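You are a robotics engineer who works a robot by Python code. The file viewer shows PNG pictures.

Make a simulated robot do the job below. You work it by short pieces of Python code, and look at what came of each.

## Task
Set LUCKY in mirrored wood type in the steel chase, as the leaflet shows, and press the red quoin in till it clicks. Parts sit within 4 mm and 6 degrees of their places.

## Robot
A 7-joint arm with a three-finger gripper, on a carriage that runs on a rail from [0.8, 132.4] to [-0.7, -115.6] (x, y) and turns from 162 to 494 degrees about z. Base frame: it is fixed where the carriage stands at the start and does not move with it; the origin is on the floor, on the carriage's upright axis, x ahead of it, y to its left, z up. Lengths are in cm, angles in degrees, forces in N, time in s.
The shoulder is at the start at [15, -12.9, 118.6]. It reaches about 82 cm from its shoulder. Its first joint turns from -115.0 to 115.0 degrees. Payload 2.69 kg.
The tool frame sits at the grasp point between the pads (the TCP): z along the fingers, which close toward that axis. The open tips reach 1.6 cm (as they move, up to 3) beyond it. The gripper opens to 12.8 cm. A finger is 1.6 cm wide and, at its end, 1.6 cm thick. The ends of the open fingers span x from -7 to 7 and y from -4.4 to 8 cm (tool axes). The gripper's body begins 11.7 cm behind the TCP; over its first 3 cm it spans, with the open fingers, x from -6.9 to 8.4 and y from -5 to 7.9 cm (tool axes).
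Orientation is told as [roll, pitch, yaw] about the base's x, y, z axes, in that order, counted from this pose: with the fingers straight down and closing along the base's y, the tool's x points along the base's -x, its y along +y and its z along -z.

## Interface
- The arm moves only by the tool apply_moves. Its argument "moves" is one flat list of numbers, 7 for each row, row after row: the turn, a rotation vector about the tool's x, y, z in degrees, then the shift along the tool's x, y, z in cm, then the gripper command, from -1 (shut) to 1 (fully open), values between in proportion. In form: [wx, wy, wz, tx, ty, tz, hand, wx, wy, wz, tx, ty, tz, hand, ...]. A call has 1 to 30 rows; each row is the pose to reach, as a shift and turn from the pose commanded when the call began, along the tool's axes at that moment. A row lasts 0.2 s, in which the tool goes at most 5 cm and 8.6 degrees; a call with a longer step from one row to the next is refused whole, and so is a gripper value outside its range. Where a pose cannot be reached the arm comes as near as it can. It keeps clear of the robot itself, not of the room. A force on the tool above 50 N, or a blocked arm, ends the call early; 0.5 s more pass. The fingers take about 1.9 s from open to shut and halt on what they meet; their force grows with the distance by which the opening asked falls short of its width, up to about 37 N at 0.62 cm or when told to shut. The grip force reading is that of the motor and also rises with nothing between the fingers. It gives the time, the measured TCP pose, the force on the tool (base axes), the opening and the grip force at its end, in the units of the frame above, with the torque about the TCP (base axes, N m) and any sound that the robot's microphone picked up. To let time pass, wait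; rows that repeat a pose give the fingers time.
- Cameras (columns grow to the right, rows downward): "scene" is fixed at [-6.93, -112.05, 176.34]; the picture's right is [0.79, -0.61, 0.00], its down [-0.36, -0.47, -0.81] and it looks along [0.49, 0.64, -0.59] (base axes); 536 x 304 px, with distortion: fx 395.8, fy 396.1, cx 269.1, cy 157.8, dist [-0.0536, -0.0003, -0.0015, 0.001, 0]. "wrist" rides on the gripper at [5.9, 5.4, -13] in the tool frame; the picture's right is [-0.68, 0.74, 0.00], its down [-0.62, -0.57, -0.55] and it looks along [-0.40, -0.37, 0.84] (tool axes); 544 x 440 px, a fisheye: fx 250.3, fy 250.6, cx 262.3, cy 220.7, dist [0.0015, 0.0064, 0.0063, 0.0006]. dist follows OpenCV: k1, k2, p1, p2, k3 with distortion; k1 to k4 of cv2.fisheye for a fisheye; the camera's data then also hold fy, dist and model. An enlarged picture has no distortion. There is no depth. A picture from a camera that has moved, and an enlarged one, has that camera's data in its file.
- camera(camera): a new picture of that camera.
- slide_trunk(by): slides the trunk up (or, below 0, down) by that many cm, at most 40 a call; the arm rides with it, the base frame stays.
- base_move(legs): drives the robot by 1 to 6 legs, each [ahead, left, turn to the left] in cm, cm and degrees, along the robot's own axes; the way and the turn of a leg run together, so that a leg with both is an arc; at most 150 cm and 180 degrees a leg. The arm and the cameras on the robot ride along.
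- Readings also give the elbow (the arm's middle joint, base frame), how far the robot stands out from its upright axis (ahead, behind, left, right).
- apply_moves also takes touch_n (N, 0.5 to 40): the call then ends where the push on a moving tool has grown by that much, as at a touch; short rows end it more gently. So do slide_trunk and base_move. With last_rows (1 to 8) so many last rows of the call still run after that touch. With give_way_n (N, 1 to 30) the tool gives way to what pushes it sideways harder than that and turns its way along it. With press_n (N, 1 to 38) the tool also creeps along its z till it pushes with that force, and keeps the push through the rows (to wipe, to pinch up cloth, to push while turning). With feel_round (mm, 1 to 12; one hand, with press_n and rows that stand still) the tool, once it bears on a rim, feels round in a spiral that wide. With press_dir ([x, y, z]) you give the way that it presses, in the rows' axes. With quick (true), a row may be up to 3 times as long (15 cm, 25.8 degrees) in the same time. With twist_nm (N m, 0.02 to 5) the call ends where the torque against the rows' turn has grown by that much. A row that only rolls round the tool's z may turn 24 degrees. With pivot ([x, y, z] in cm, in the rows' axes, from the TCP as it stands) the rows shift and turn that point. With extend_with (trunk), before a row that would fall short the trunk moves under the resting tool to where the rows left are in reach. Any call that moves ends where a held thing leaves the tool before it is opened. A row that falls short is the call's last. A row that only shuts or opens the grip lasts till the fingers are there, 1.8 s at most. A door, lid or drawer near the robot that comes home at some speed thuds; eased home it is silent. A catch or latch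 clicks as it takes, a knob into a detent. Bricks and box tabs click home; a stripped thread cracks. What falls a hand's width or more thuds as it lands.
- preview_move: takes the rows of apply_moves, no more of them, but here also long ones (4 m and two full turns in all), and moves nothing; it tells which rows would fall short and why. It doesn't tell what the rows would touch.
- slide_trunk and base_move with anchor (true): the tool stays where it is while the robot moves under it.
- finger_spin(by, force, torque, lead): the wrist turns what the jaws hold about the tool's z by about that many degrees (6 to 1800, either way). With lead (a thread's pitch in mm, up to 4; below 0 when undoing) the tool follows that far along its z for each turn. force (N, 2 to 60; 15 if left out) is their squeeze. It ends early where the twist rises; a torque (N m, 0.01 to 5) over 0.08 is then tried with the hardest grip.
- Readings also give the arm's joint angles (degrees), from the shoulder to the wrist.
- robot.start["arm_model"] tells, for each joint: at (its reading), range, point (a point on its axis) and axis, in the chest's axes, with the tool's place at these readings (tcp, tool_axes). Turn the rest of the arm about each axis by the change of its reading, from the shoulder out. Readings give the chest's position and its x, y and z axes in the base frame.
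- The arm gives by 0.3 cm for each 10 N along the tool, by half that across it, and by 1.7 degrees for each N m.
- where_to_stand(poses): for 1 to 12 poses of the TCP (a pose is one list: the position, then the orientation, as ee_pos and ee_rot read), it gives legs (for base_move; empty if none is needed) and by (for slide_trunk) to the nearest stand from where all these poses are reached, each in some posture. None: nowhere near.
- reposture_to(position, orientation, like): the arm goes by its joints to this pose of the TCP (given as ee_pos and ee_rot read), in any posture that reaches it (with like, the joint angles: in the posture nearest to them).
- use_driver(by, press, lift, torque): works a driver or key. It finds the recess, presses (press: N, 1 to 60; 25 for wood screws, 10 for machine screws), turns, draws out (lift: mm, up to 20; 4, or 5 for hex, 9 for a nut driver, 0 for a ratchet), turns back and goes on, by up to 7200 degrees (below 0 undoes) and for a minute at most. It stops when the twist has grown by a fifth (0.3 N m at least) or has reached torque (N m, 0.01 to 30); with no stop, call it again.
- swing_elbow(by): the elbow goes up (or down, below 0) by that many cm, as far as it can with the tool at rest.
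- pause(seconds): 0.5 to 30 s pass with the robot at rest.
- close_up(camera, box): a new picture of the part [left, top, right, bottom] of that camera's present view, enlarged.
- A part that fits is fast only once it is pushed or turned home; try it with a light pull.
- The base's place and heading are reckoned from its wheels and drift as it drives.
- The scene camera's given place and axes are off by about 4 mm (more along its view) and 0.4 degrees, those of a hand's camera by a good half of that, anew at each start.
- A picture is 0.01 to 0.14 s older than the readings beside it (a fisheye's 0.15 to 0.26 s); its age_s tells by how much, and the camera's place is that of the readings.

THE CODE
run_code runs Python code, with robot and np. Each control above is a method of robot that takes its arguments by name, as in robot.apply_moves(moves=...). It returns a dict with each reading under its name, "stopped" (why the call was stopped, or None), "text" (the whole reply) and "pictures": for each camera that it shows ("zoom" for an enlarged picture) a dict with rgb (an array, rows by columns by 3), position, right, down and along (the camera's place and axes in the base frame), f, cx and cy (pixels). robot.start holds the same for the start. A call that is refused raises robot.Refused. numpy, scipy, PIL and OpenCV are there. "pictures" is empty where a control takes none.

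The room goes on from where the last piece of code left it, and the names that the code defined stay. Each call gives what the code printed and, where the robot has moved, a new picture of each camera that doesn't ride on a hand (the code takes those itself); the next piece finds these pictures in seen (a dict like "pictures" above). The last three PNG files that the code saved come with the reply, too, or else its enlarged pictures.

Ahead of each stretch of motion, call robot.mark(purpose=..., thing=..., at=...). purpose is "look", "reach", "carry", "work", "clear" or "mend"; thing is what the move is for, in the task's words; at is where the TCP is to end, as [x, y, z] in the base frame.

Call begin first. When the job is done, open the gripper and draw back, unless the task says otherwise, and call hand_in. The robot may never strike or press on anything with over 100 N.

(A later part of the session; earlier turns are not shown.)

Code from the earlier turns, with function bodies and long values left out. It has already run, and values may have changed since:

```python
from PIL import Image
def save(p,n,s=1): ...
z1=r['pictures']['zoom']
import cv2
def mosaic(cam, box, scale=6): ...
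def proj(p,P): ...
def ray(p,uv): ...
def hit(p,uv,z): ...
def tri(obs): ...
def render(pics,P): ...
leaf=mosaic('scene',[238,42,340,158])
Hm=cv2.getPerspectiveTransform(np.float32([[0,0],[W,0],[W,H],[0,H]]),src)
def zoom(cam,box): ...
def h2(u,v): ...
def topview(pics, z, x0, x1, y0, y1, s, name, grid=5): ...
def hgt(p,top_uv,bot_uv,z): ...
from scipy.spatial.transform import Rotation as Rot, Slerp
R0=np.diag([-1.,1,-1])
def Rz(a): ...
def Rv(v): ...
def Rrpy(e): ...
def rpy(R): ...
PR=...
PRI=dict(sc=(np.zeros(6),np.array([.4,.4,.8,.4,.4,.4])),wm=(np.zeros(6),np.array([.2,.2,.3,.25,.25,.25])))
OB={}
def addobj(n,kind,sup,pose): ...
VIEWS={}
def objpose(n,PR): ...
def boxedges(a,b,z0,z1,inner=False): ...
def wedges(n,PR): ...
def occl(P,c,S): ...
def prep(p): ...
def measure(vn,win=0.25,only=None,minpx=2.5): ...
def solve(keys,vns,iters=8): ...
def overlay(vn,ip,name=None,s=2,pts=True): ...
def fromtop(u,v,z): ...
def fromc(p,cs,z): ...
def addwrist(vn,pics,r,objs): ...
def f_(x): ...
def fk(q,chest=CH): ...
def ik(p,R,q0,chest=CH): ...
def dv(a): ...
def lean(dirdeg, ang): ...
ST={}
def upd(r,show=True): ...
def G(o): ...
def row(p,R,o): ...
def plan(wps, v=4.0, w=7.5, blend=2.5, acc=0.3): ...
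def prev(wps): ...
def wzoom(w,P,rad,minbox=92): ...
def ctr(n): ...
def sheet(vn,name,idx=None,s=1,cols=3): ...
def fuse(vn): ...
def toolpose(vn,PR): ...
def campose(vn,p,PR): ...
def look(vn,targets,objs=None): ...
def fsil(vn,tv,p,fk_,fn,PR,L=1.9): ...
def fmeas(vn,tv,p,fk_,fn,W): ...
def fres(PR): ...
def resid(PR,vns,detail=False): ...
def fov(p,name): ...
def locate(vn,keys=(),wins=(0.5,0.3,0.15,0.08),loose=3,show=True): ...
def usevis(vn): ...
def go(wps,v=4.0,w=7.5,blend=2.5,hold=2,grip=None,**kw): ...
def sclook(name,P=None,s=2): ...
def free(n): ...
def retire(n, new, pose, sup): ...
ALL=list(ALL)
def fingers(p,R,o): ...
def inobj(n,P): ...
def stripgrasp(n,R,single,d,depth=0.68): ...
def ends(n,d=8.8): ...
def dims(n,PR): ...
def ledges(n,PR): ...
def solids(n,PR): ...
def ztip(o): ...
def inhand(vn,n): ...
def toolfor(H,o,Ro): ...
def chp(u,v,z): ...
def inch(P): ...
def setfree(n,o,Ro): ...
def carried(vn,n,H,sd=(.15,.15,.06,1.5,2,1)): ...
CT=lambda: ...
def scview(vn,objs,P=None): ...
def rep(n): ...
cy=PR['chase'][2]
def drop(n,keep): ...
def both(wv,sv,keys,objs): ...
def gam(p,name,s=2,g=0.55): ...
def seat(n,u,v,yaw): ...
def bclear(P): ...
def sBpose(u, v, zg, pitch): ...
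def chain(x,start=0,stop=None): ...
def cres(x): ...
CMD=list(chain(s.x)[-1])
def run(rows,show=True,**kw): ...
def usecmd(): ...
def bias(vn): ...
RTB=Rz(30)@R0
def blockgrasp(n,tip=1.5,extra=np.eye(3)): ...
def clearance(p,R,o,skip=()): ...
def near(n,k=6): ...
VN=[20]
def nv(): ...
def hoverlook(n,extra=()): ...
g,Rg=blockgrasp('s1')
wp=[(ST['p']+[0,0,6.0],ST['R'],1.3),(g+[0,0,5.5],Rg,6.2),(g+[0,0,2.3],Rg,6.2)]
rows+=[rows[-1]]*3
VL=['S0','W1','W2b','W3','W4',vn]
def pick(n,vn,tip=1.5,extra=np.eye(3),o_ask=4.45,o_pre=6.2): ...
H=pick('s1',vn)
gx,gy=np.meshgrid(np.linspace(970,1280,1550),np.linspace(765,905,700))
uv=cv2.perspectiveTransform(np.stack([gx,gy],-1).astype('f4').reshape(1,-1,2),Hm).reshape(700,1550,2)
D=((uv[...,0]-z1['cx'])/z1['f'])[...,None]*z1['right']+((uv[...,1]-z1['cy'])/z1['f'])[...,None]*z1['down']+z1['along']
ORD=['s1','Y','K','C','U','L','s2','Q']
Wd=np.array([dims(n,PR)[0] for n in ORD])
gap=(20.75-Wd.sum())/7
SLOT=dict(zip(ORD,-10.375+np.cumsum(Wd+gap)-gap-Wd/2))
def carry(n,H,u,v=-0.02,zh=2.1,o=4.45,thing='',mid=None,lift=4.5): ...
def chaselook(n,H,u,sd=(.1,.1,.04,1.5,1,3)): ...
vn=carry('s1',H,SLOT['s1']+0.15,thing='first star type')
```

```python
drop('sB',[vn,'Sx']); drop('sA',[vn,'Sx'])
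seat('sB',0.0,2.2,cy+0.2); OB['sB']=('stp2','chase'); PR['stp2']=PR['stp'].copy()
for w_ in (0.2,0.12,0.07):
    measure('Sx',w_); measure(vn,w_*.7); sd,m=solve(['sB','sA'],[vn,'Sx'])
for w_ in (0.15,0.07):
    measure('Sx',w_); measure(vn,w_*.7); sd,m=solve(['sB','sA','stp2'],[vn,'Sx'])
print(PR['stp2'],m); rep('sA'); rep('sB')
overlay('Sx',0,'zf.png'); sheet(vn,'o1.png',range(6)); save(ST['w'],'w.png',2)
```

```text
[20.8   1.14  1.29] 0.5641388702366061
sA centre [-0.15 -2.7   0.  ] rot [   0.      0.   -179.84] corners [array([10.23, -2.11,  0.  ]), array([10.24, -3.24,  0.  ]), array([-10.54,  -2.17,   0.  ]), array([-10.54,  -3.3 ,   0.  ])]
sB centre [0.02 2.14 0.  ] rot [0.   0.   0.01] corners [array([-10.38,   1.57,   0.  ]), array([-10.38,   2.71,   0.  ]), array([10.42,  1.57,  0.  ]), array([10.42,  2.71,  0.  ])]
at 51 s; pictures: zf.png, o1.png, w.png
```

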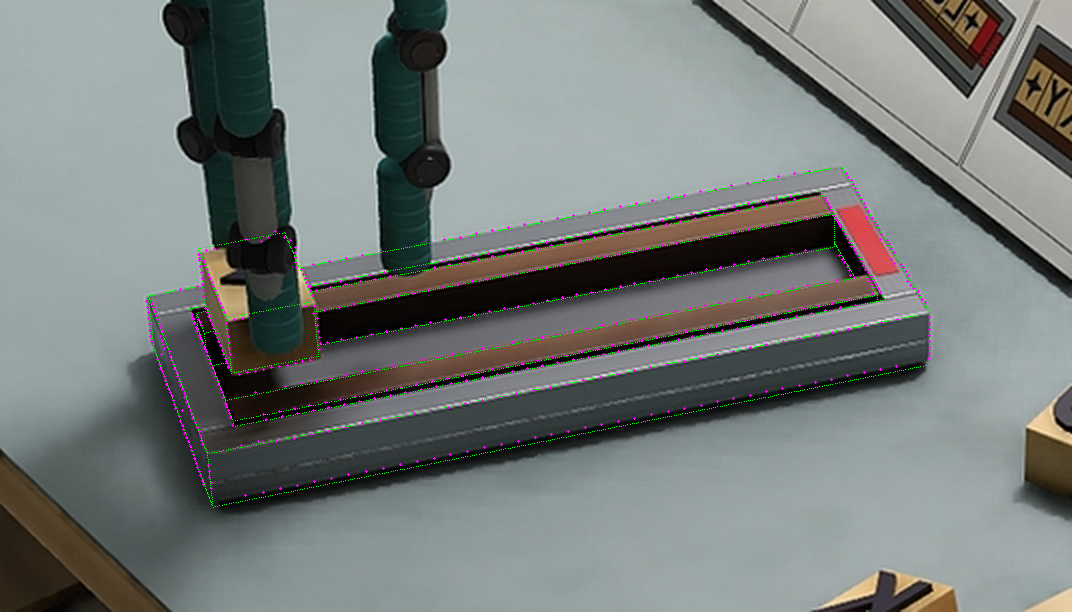

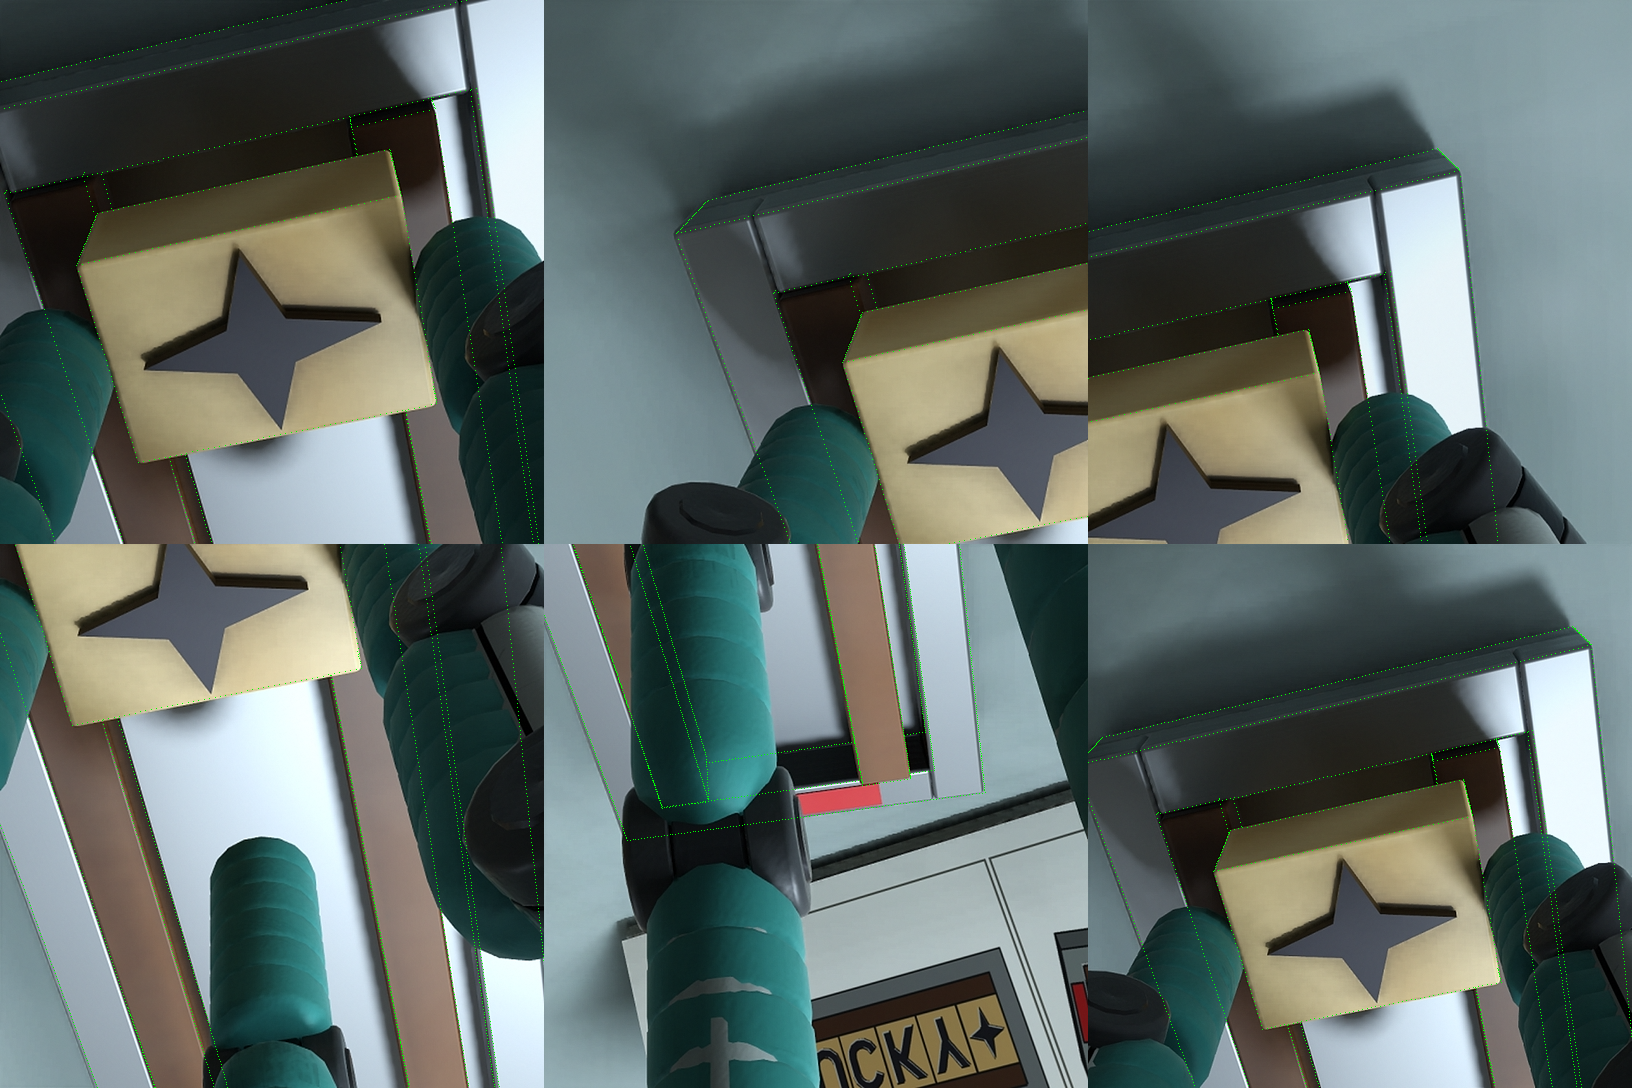

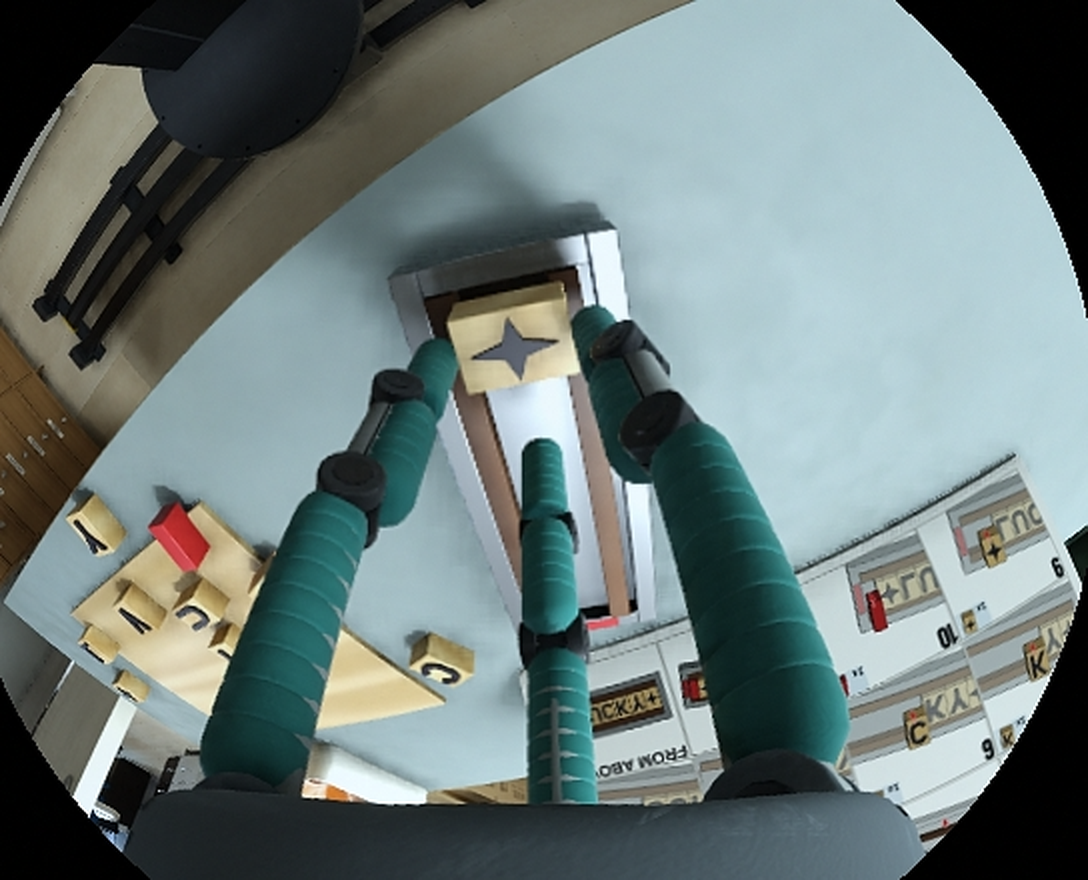

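```python
OB['sB']=('stp','chase'); seat('sA',-0.1,-2.71,cy+180.08)
H=inhand(vn,'s1'); usecmd()
Rs=Rz(cy-90)
robot.mark(purpose='mend',thing='second wooden strip',at=[float(x) for x in toolfor(H,chp(0,0.8,0.35),Rs)[0]])
go([(*toolfor(H,chp(0,-0.3,2.6),Rs),4.45),(*toolfor(H,chp(0,-0.3,1.9),Rs),4.45)],blend=0.6,hold=0)
go([(*toolfor(H,chp(0,-0.3,0.35),Rs),4.45)],v=1,hold=2,touch_n=4)
def sidelook():
    vn=nv(); look(vn,[(chp(0,0.5,1.5),3.6),(chp(-5,2,1),3.5),(chp(5,2,1),3.5),(chp(-9.5,1.5,1),3.5),(chp(9.5,1.5,1),3.5),(chp(-9.5,-2,1),3.5),(chp(9.5,-2,1),3.5)])
    drop('s1',[vn]); drop('sB',[vn]); carried(vn,'s1',H,(.1,.1,.04,1.5,1,5)); locate(vn,['s1'],wins=(0.3,0.15,0.07)); locate(vn,['s1','sB'],wins=(0.1,0.06)); bias(vn); rep('s1'); rep('sB'); sheet(vn,'o1.png',range(6)); return vn
vn=sidelook()
```

```text
{'time_s': 54.2, 'ee_pos': [59.98, -10.67, 95.18], 'ee_rot': [0.4, 0.4, -79.1], 'ft_force': [0.4, -0.8, 0.1], 'moment': [-0.01, 0.02, 0.0], 'opening': 4.81, 'gripper_force': 13.7, 'joint angles': [-23.6, 6.1, 46.0, 92.1, -12.1, 48.2, 83.3], 'stopped': None}
    ["joints allow a turn about the tool's z of: [100.0, -260.0]", 'chest position: [-0.21, -29.4, 120.6]']
{'time_s': 55.5, 'ee_pos': [60.07, -10.77, 93.57], 'ee_rot': [0.5, 0.4, -79.5], 'ft_force': [0.4, -1.1, -1.1], 'moment': [-0.01, -0.01, -0.01], 'opening': 4.81, 'gripper_force': 14.8, 'joint angles': [-23.8, 6.3, 48.0, 92.5, -11.3, 45.4, 84.3], 'stopped': None}
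    ['mean force: [0.23, 0.26, -0.64]', "joints allow a turn about the tool's z of: [100.0, -260.0]", 'chest position: [-0.23, -29.38, 120.6]']
W24 corr [-0.03  0.1   0.07 -0.34 -0.13  0.06] med 0.98 tool [ 59.84 -10.7   93.61] [  0.5    0.04 -79.45]
   s1 [  60.39   -9.24   89.21 -109.45    0.27   -0.89] [0.01 0.01 0.02 0.18 0.34 0.29]
W24 corr [-0.03  0.06  0.05 -0.04 -0.13  0.01] med 0.66 tool [ 59.84 -10.74  93.59] [  0.55   0.33 -79.5 ]
   s1 [  60.4    -9.25   89.19 -109.49    0.22   -0.55] [0.01 0.01 0.02 0.18 0.34 0.3 ]
   sB [ 61.21  -6.91 -19.58] [0.01 0.   0.02]
seen-cmd [-0.   -0.07 -0.15] [ 0.03 -0.18  0.  ]
s1 centre [ 0.03 -0.37  0.18] rot [  0.22  -0.55 -89.85] corners [array([-1.96,  0.98,  0.16]), array([2.01, 1.  , 0.18]), array([-1.95, -1.74,  0.19]), array([ 2.02, -1.73,  0.21])]
sB centre [0.   2.11 0.  ] rot [0.   0.   0.06] corners [array([-10.38,   1.53,   0.  ]), array([-10.38,   2.66,   0.  ]), array([10.39,  1.55,  0.  ]), array([10.39,  2.68,  0.  ])]
at 56 s; pictures: scene, o1.png
```

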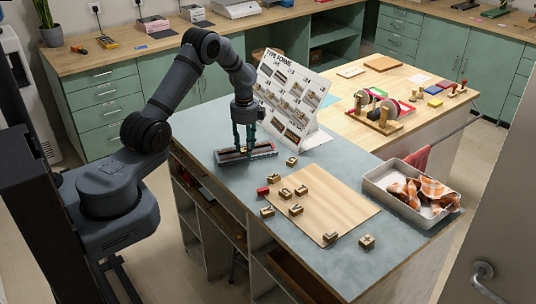

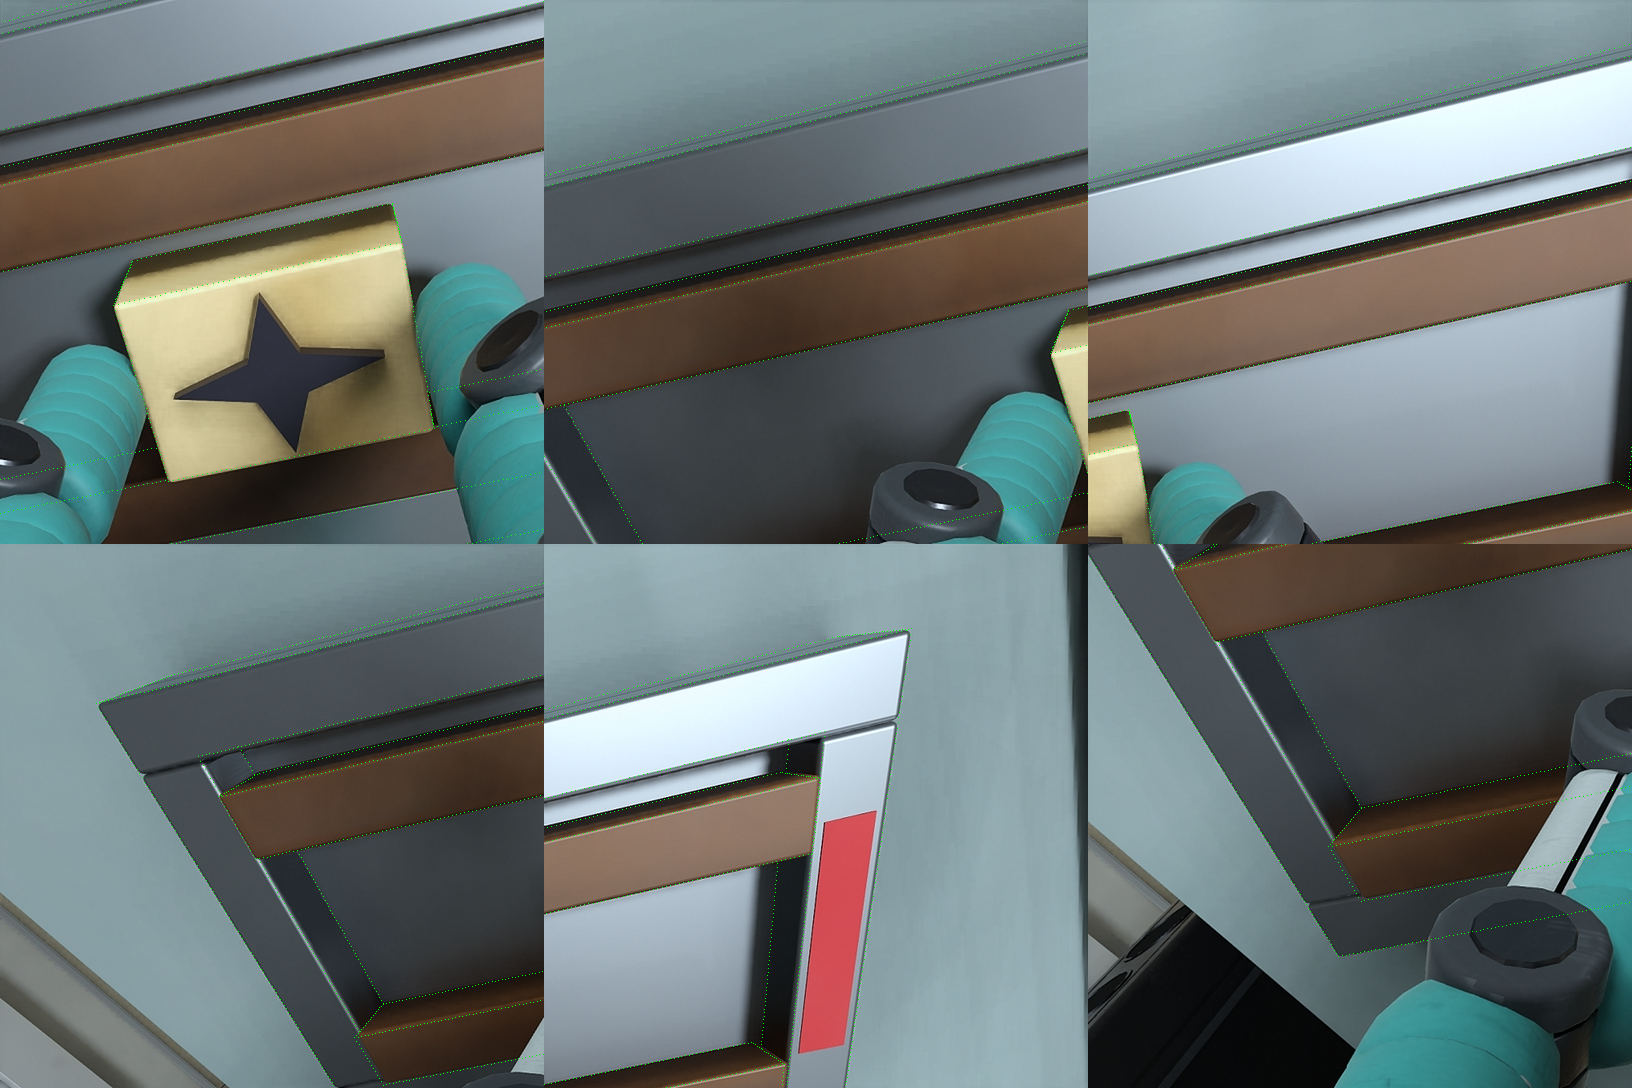

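```python
H=inhand(vn,'s1'); usevis(vn)
go([(*toolfor(H,chp(0.03,0.83,0.32),Rz(cy-90)),4.45)],v=0.4,hold=3,touch_n=6)
seat('sB',0,2.7,cy)
vn=sidelook()
```

```text
{'time_s': 57.5, 'ee_pos': [60.29, -9.9, 93.66], 'ee_rot': [0.3, 0.8, -79.5], 'ft_force': [-1.3, -3.3, -0.5], 'moment': [-0.16, 0.05, 0.01], 'opening': 4.81, 'gripper_force': 13.7, 'joint angles': [-24.1, 5.8, 48.8, 90.0, -11.2, 47.5, 84.1], 'stopped': None}
    ['mean force: [-0.78, -3.47, -0.03]', "joints allow a turn about the tool's z of: [100.0, -260.0]", 'chest position: [-0.24, -29.43, 120.6]']
W25 corr [ 0.02  0.12 -0.    0.07 -0.27  0.07] med 0.88 tool [60.13 -9.78 93.7 ] [  0.58   0.75 -79.47]
   s1 [  60.66   -8.35   89.31 -109.43    0.18   -2.25] [0.02 0.02 0.02 0.18 0.47 0.42]
W25 corr [ 0.02  0.13 -0.    0.02 -0.29  0.09] med 0.74 tool [60.12 -9.78 93.7 ] [  0.6    0.71 -79.45]
   s1 [  60.66   -8.33   89.31 -109.42    0.25   -2.05] [0.02 0.02 0.02 0.18 0.44 0.43]
   sB [ 61.38  -6.33 -19.34] [0.01 0.   0.03]
seen-cmd [-0.13 -0.2  -0.16] [-0.18 -0.18  0.2 ]
s1 centre [-0.04  0.58  0.31] rot [  0.25  -2.05 -89.78] corners [array([-2.03,  1.93,  0.25]), array([1.94, 1.95, 0.27]), array([-2.02, -0.79,  0.35]), array([ 1.95, -0.78,  0.36])]
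sB centre [-0.03  2.71  0.  ] rot [0.   0.   0.31] corners [array([-10.41,   2.08,   0.  ]), array([-10.42,   3.22,   0.  ]), array([10.36,  2.2 ,  0.  ]), array([10.35,  3.33,  0.  ])]
at 58 s; pictures: scene, o1.png
```

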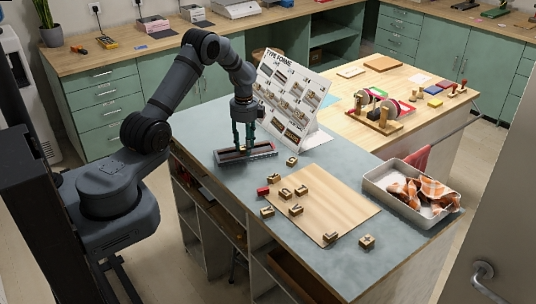

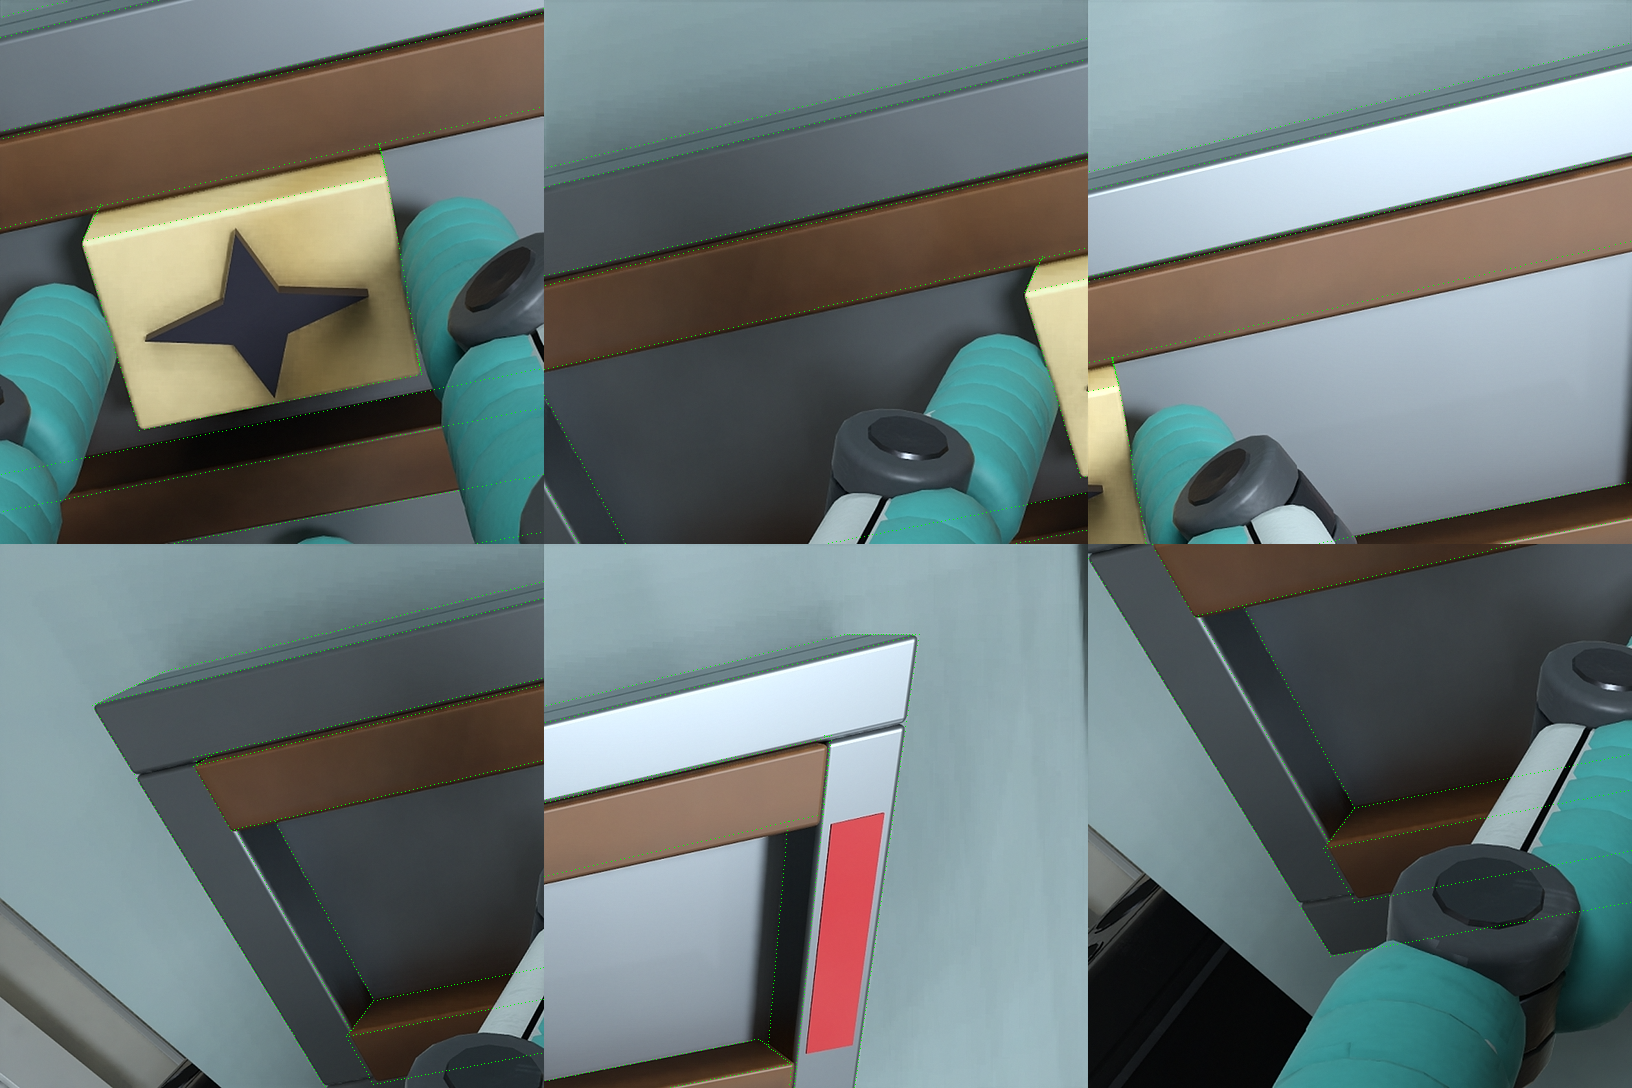

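```python
free('sB'); PRI['sB']=(PR['sB'].copy(),np.array([.3,.3,.1,2,6,1])); scview('Sx',['chase','sA','sB','s1'])
for w_ in (0.15,0.08):
    measure('Sx',w_); measure(vn,w_*.7); sd,m=solve(['sB'],[vn,'Sx'])
rep('sB')
gam(wzoom(ST['w'],chp(-10.3,2.7,1.2),1.5,40),'o1.png',2,0.5); gam(wzoom(ST['w'],chp(10.3,2.7,1.2),1.5,40),'o2.png',2,0.6)
```

```text
sB centre [-0.    2.64  0.01] rot [-2.34  0.2   0.38] corners [array([-10.39,   2.  ,   0.07]), array([-10.39,   3.13,   0.02]), array([10.39,  2.14, -0.  ]), array([10.38,  3.27, -0.05])]
at 58 s; pictures: zf.png, o1.png, o2.png
```

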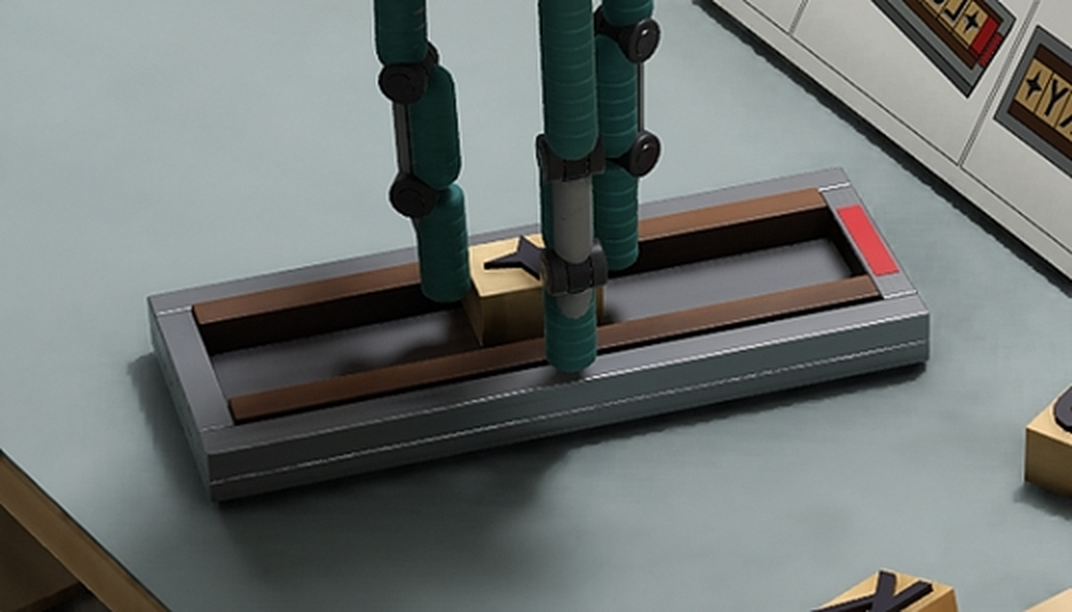

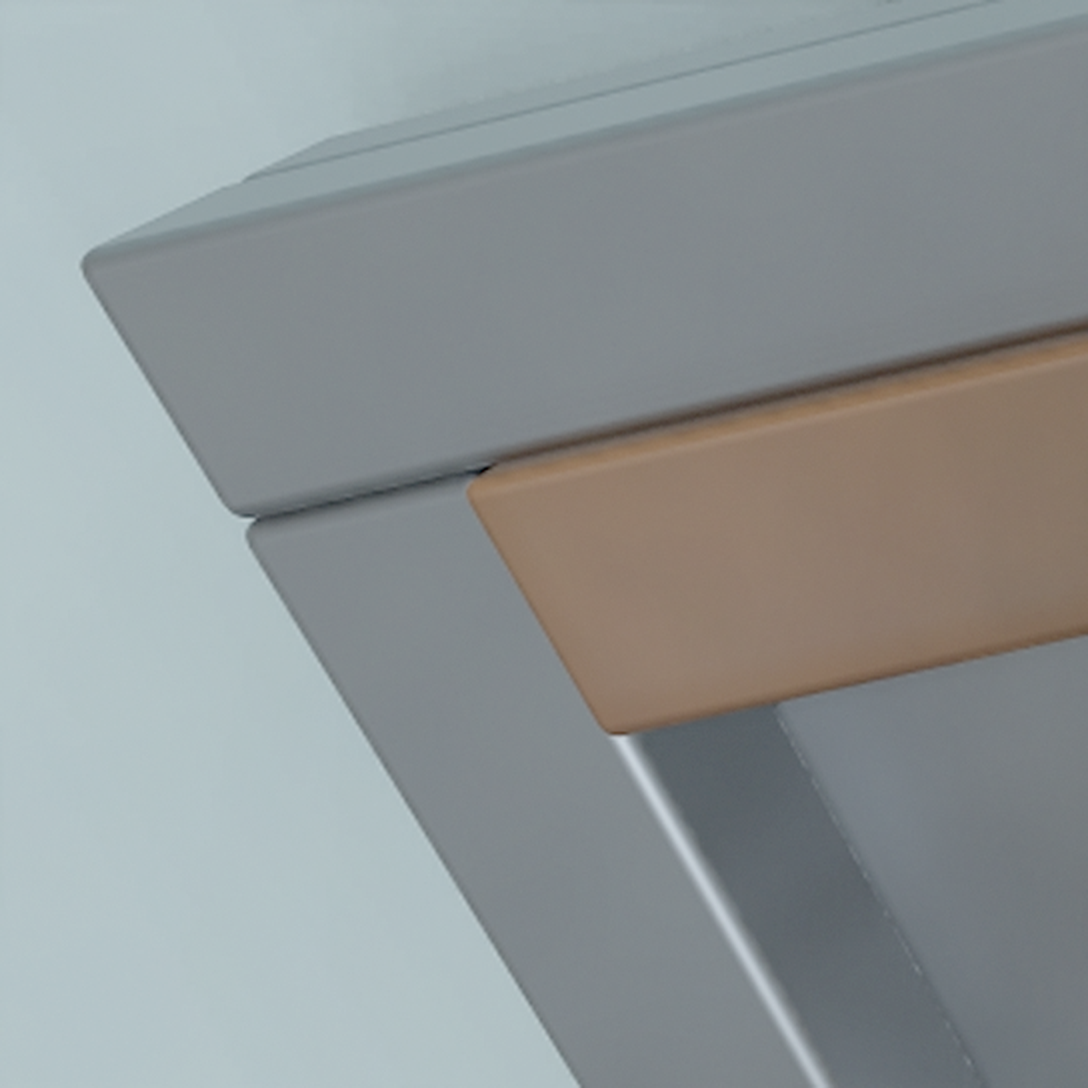

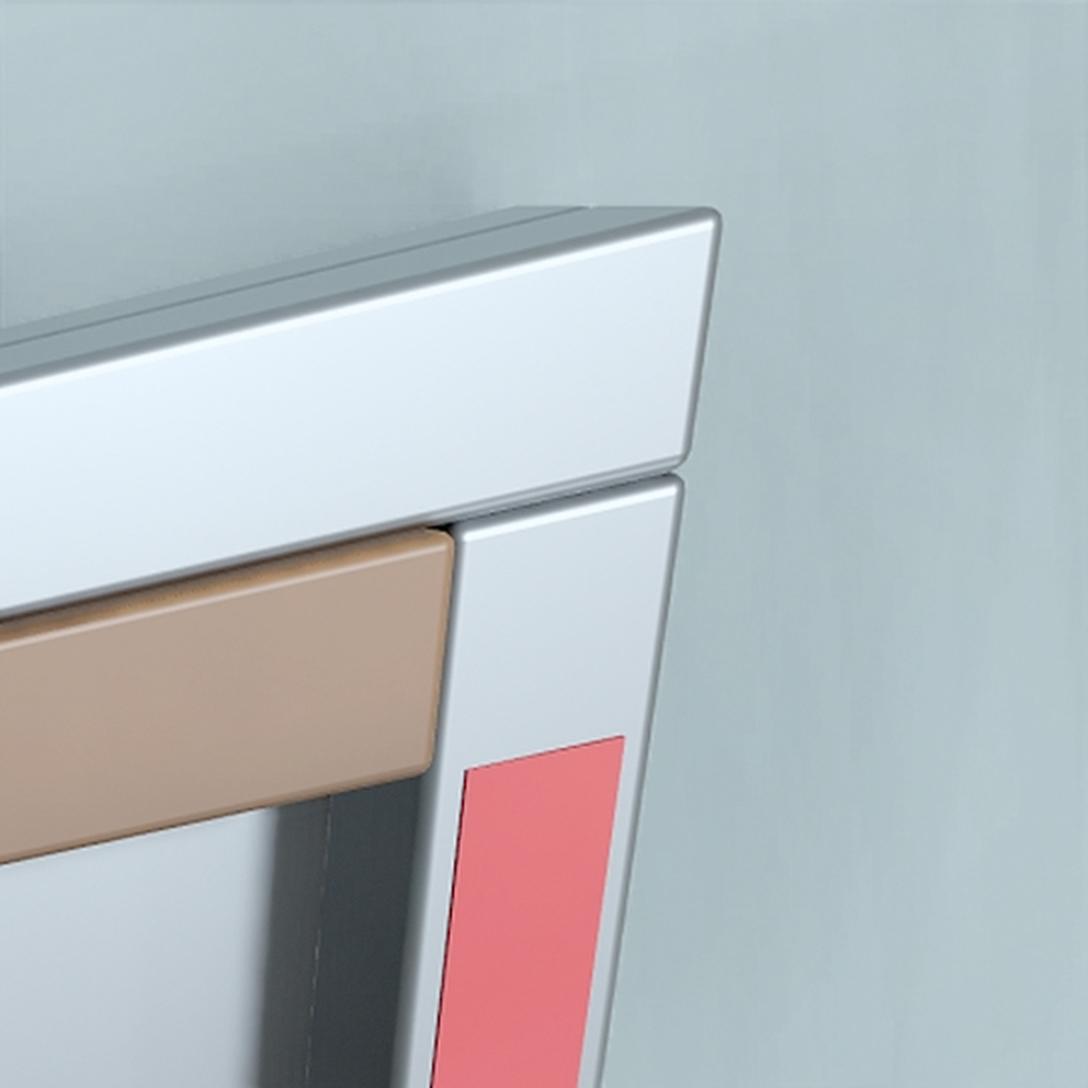

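```python
seat('sB',-0.02,2.70,cy+0.25); v25=vn
H=inhand(vn,'s1'); H=(H[0],inhand('W24','s1')[1] if False else H[1]); usecmd()
pT,RT=toolfor(H,chp(SLOT['s1']+0.12,-0.03,1.9),Rz(cy)); print(rpy(RT))
robot.mark(purpose='carry',thing='first star type',at=[float(x) for x in pT-[0,0,1.9]])
vv=dv(cy+90); p1=ST['p']-0.75*vv
rows=[row(ST['p']-0.45*vv,ST['R'],4.45)]
sv=ST['p'].copy(); ST['p']=sv-0.45*vv
r2=plan([(p1+[0,0,2.6],ST['R'],4.45),(pT+[0,0,1.0],RT,4.45),(pT,RT,4.45)],blend=0.8); ST['p']=sv
rows+=[x[:3]+list(np.array(x[3:6])+rows[0][3:6])+x[6:] for x in r2]; rows+=[rows[-1]]*3
print(np.array(rows)[:5])
```

```text
[ 1.41  2.61 10.35]
[[  0.     0.     0.    -0.39  -0.22  -0.01  -0.3 ]
 [  0.     0.     0.    -0.48  -0.28  -1.12  -0.3 ]
 [  0.01   0.06  -2.17  -0.49  -0.49  -2.61  -0.3 ]
 [  0.06   0.23  -8.47  -0.15  -0.87  -2.59  -0.3 ]
 [  0.12   0.43 -15.47   0.22  -1.3   -2.57  -0.3 ]]
at 58 s; pictures: none, as the robot has not moved
```

```python
Hn=(np.array([1.615*np.cos(np.radians(30))-0.03,1.615*0.5-0.02,ztip(4.87)+1.45]),RTB.T)
H=((H[0]+Hn[0])/2,Rot.from_matrix([H[1],Hn[1]]).mean().as_matrix())
pT,RT=toolfor(H,chp(SLOT['s1']+0.12,-0.03,1.9),Rz(cy))
rows=[row(ST['p']-0.45*vv,ST['R'],4.45)]
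sv=ST['p'].copy(); ST['p']=sv-0.45*vv
r2=plan([(p1+[0,0,2.6],ST['R'],4.45),(pT+[0,0,1.0],RT,4.45),(pT,RT,4.45)],blend=0.8); ST['p']=sv
rows+=[x[:3]+list(np.array(x[3:6])+rows[0][3:6])+x[6:] for x in r2]; rows+=[rows[-1]]*3
run(rows); vn=chaselook('s1',H,SLOT['s1']); print(inhand(vn,'s1'),Hn)
gam(VIEWS[vn]['pics'][0],'o2.png',2,0.5)
```

```text
{'time_s': 61.6, 'ee_pos': [53.6, -6.62, 95.12], 'ee_rot': [0.8, 1.1, 10.4], 'ft_force': [-0.4, -0.2, -0.1], 'moment': [0.03, 0.01, 0.0], 'opening': 4.81, 'gripper_force': 13.7, 'joint angles': [-17.2, -11.7, 41.0, 103.2, -9.2, 42.5, 5.5], 'stopped': None}
    ['mean force: [0.26, 0.42, -0.45]', "joints allow a turn about the tool's z of: [180.0, -180.0]", 'chest position: [-0.22, -29.38, 120.6]']
W26 corr [ 0.1   0.12  0.08 -0.16  0.23 -0.17] med 0.87 tool [53.72 -6.44 95.19] [ 0.68  1.32 10.27]
   s1 [ 52.15  -5.87  90.87 -19.81  -0.19   0.72] [0.01 0.01 0.02 0.12 0.26 0.16]
seen-cmd [ 0.06  0.04 -0.08] [-0.03  0.01 -0.07]
s1 centre [-8.88  0.03  1.86] rot [-0.19  0.72 -0.17] corners [array([-10.25,  -1.95,   1.89]), array([-10.24,   2.02,   1.87]), array([-7.52, -1.96,  1.85]), array([-7.51,  2.01,  1.84])]
{'A': array([-8.88,  2.8 ,  3.27]), 'B': array([-8.89, -2.75,  3.27]), 'C': array([-4.08,  0.01,  3.15])}
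(array([1.34, 0.79, 4.36]), array([[-0.87, -0.5 ,  0.01],
       [-0.5 ,  0.87,  0.01],
       [-0.01,  0.  , -1.  ]])) (array([1.37, 0.79, 4.4 ]), array([[-0.87, -0.5 ,  0.  ],
       [-0.5 ,  0.87,  0.  ],
       [ 0.  ,  0.  , -1.  ]]))
at 62 s; pictures: scene, o1.png, zf.png, o2.png
```

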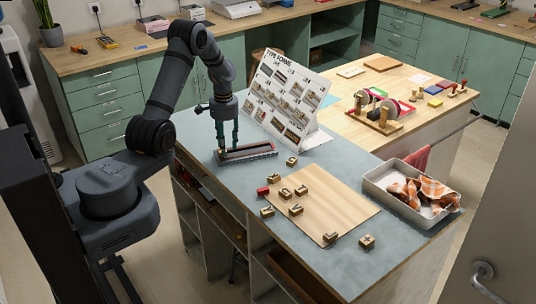

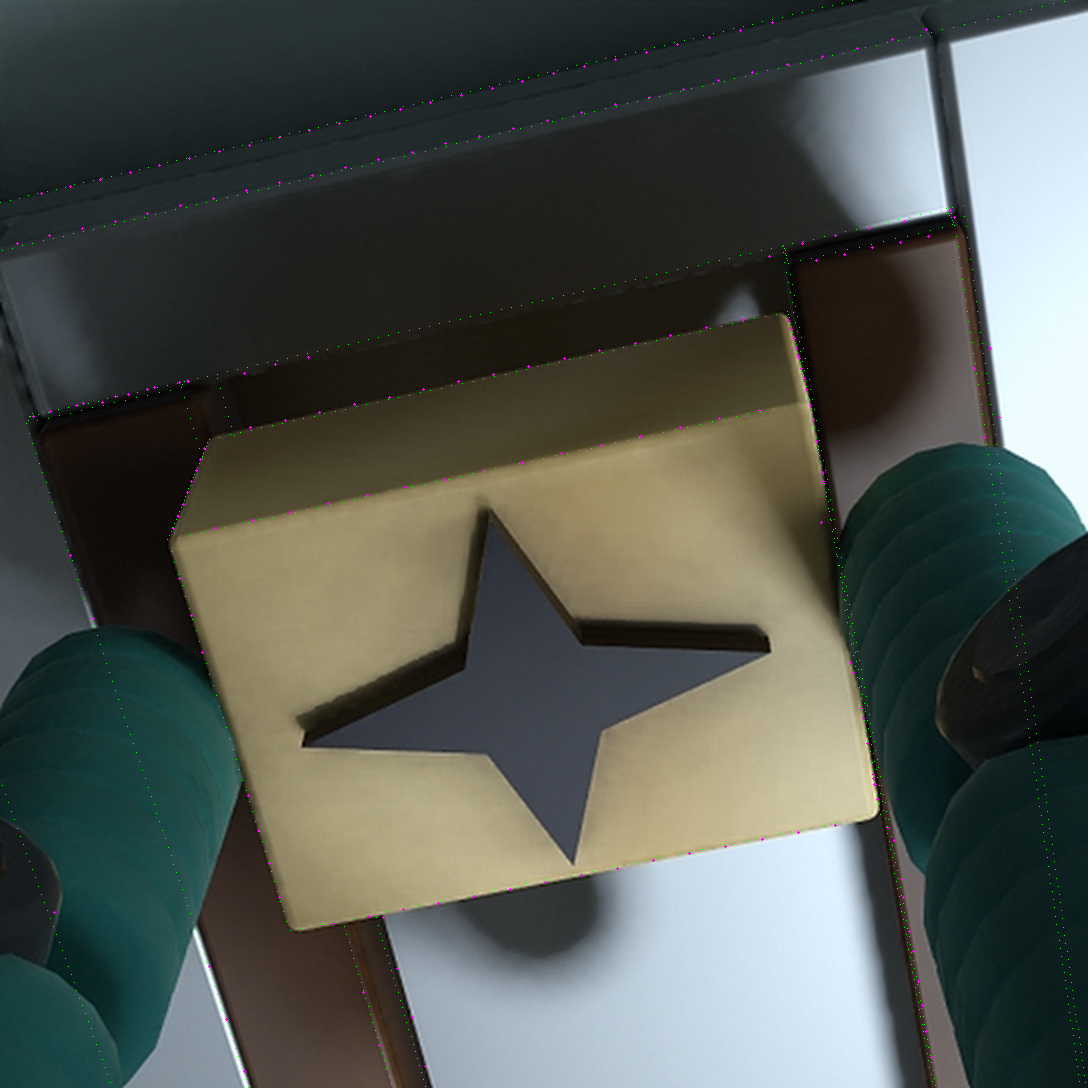

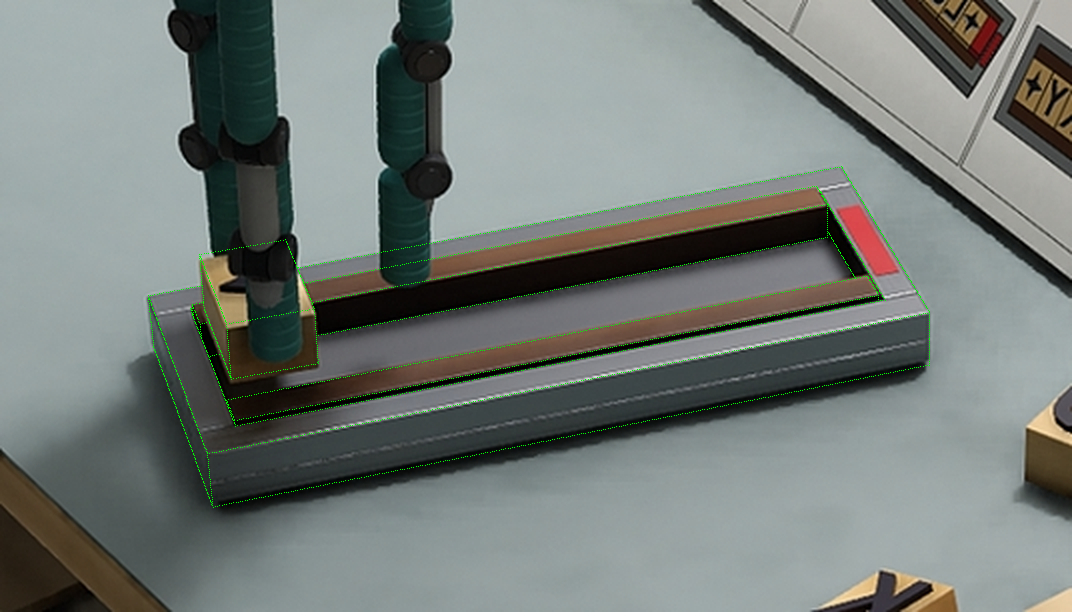

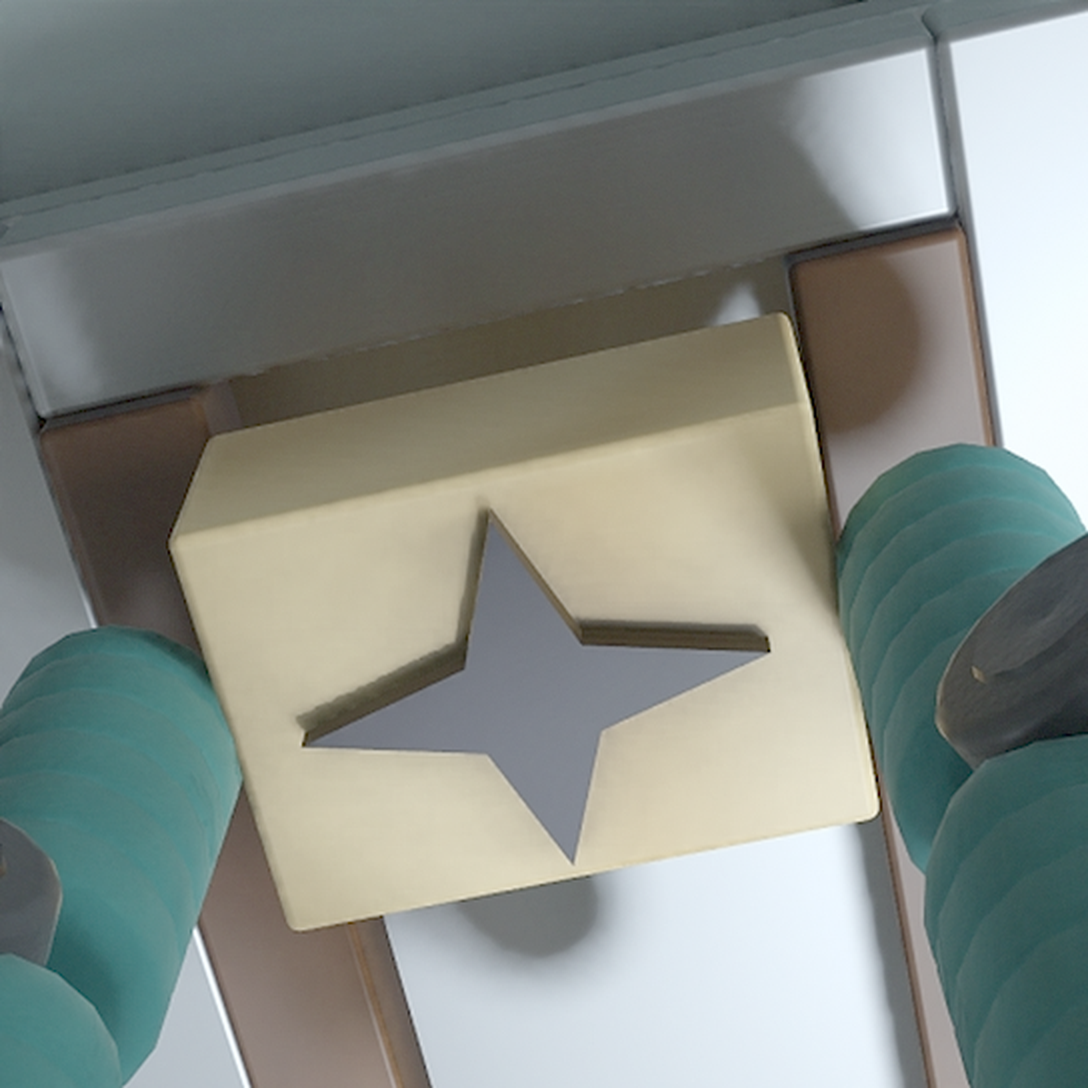

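```python
def lower(n,vn,u,v=-0.03,z=0.17,o=4.45,du=0.12):
    H=inhand(vn,n); usevis(vn)
    rot=objpose(n,PR)[1]; err=np.degrees(Rot.from_matrix(Rz(cy).T@rot).as_rotvec()); Ro=Rz(cy)@Rv(np.where(abs(err)<0.5,err,0))
    go([(*toolfor(H,chp(u+du,v,1.55),Ro),o),(*toolfor(H,chp(u+du,v,0.8),Ro),o),(*toolfor(H,chp(u,v,z),Ro),o)],v=0.45,blend=0.15,hold=3,touch_n=5)
    return chaselook(n,H,u)
vn=lower('s1',vn,SLOT['s1']-0.02)
```

```text
{'time_s': 63.8, 'ee_pos': [53.43, -6.51, 93.52], 'ee_rot': [0.4, 0.7, 10.3], 'ft_force': [0.7, 0.7, -1.0], 'moment': [0.06, -0.04, 0.0], 'opening': 4.81, 'gripper_force': 13.8, 'joint angles': [-17.4, -11.8, 42.8, 104.6, -8.7, 38.4, 7.5], 'stopped': None}
    ['mean force: [1.04, -0.07, 0.14]', "joints allow a turn about the tool's z of: [180.0, -180.0]", 'chest position: [-0.21, -29.37, 120.6]']
W27 corr [ 0.03  0.06 -0.01 -0.06 -0.02  0.01] med 0.84 tool [53.43 -6.45 93.58] [ 0.35  0.74 10.34]
   s1 [ 51.94  -5.9   89.24 -19.66   0.08  -0.96] [0.01 0.01 0.02 0.13 0.35 0.27]
seen-cmd [-0.01  0.02 -0.02] [-0.    0.05  0.  ]
s1 centre [-9.06 -0.06  0.23] rot [ 0.08 -0.96 -0.01] corners [array([-10.42,  -2.05,   0.2 ]), array([-10.42,   1.92,   0.21]), array([-7.69, -2.05,  0.25]), array([-7.69,  1.92,  0.26])]
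{'A': array([-9.12,  2.7 ,  1.64]), 'B': array([-9.13, -2.85,  1.65]), 'C': array([-4.32, -0.08,  1.57])}
at 64 s; pictures: scene, o1.png, zf.png
```

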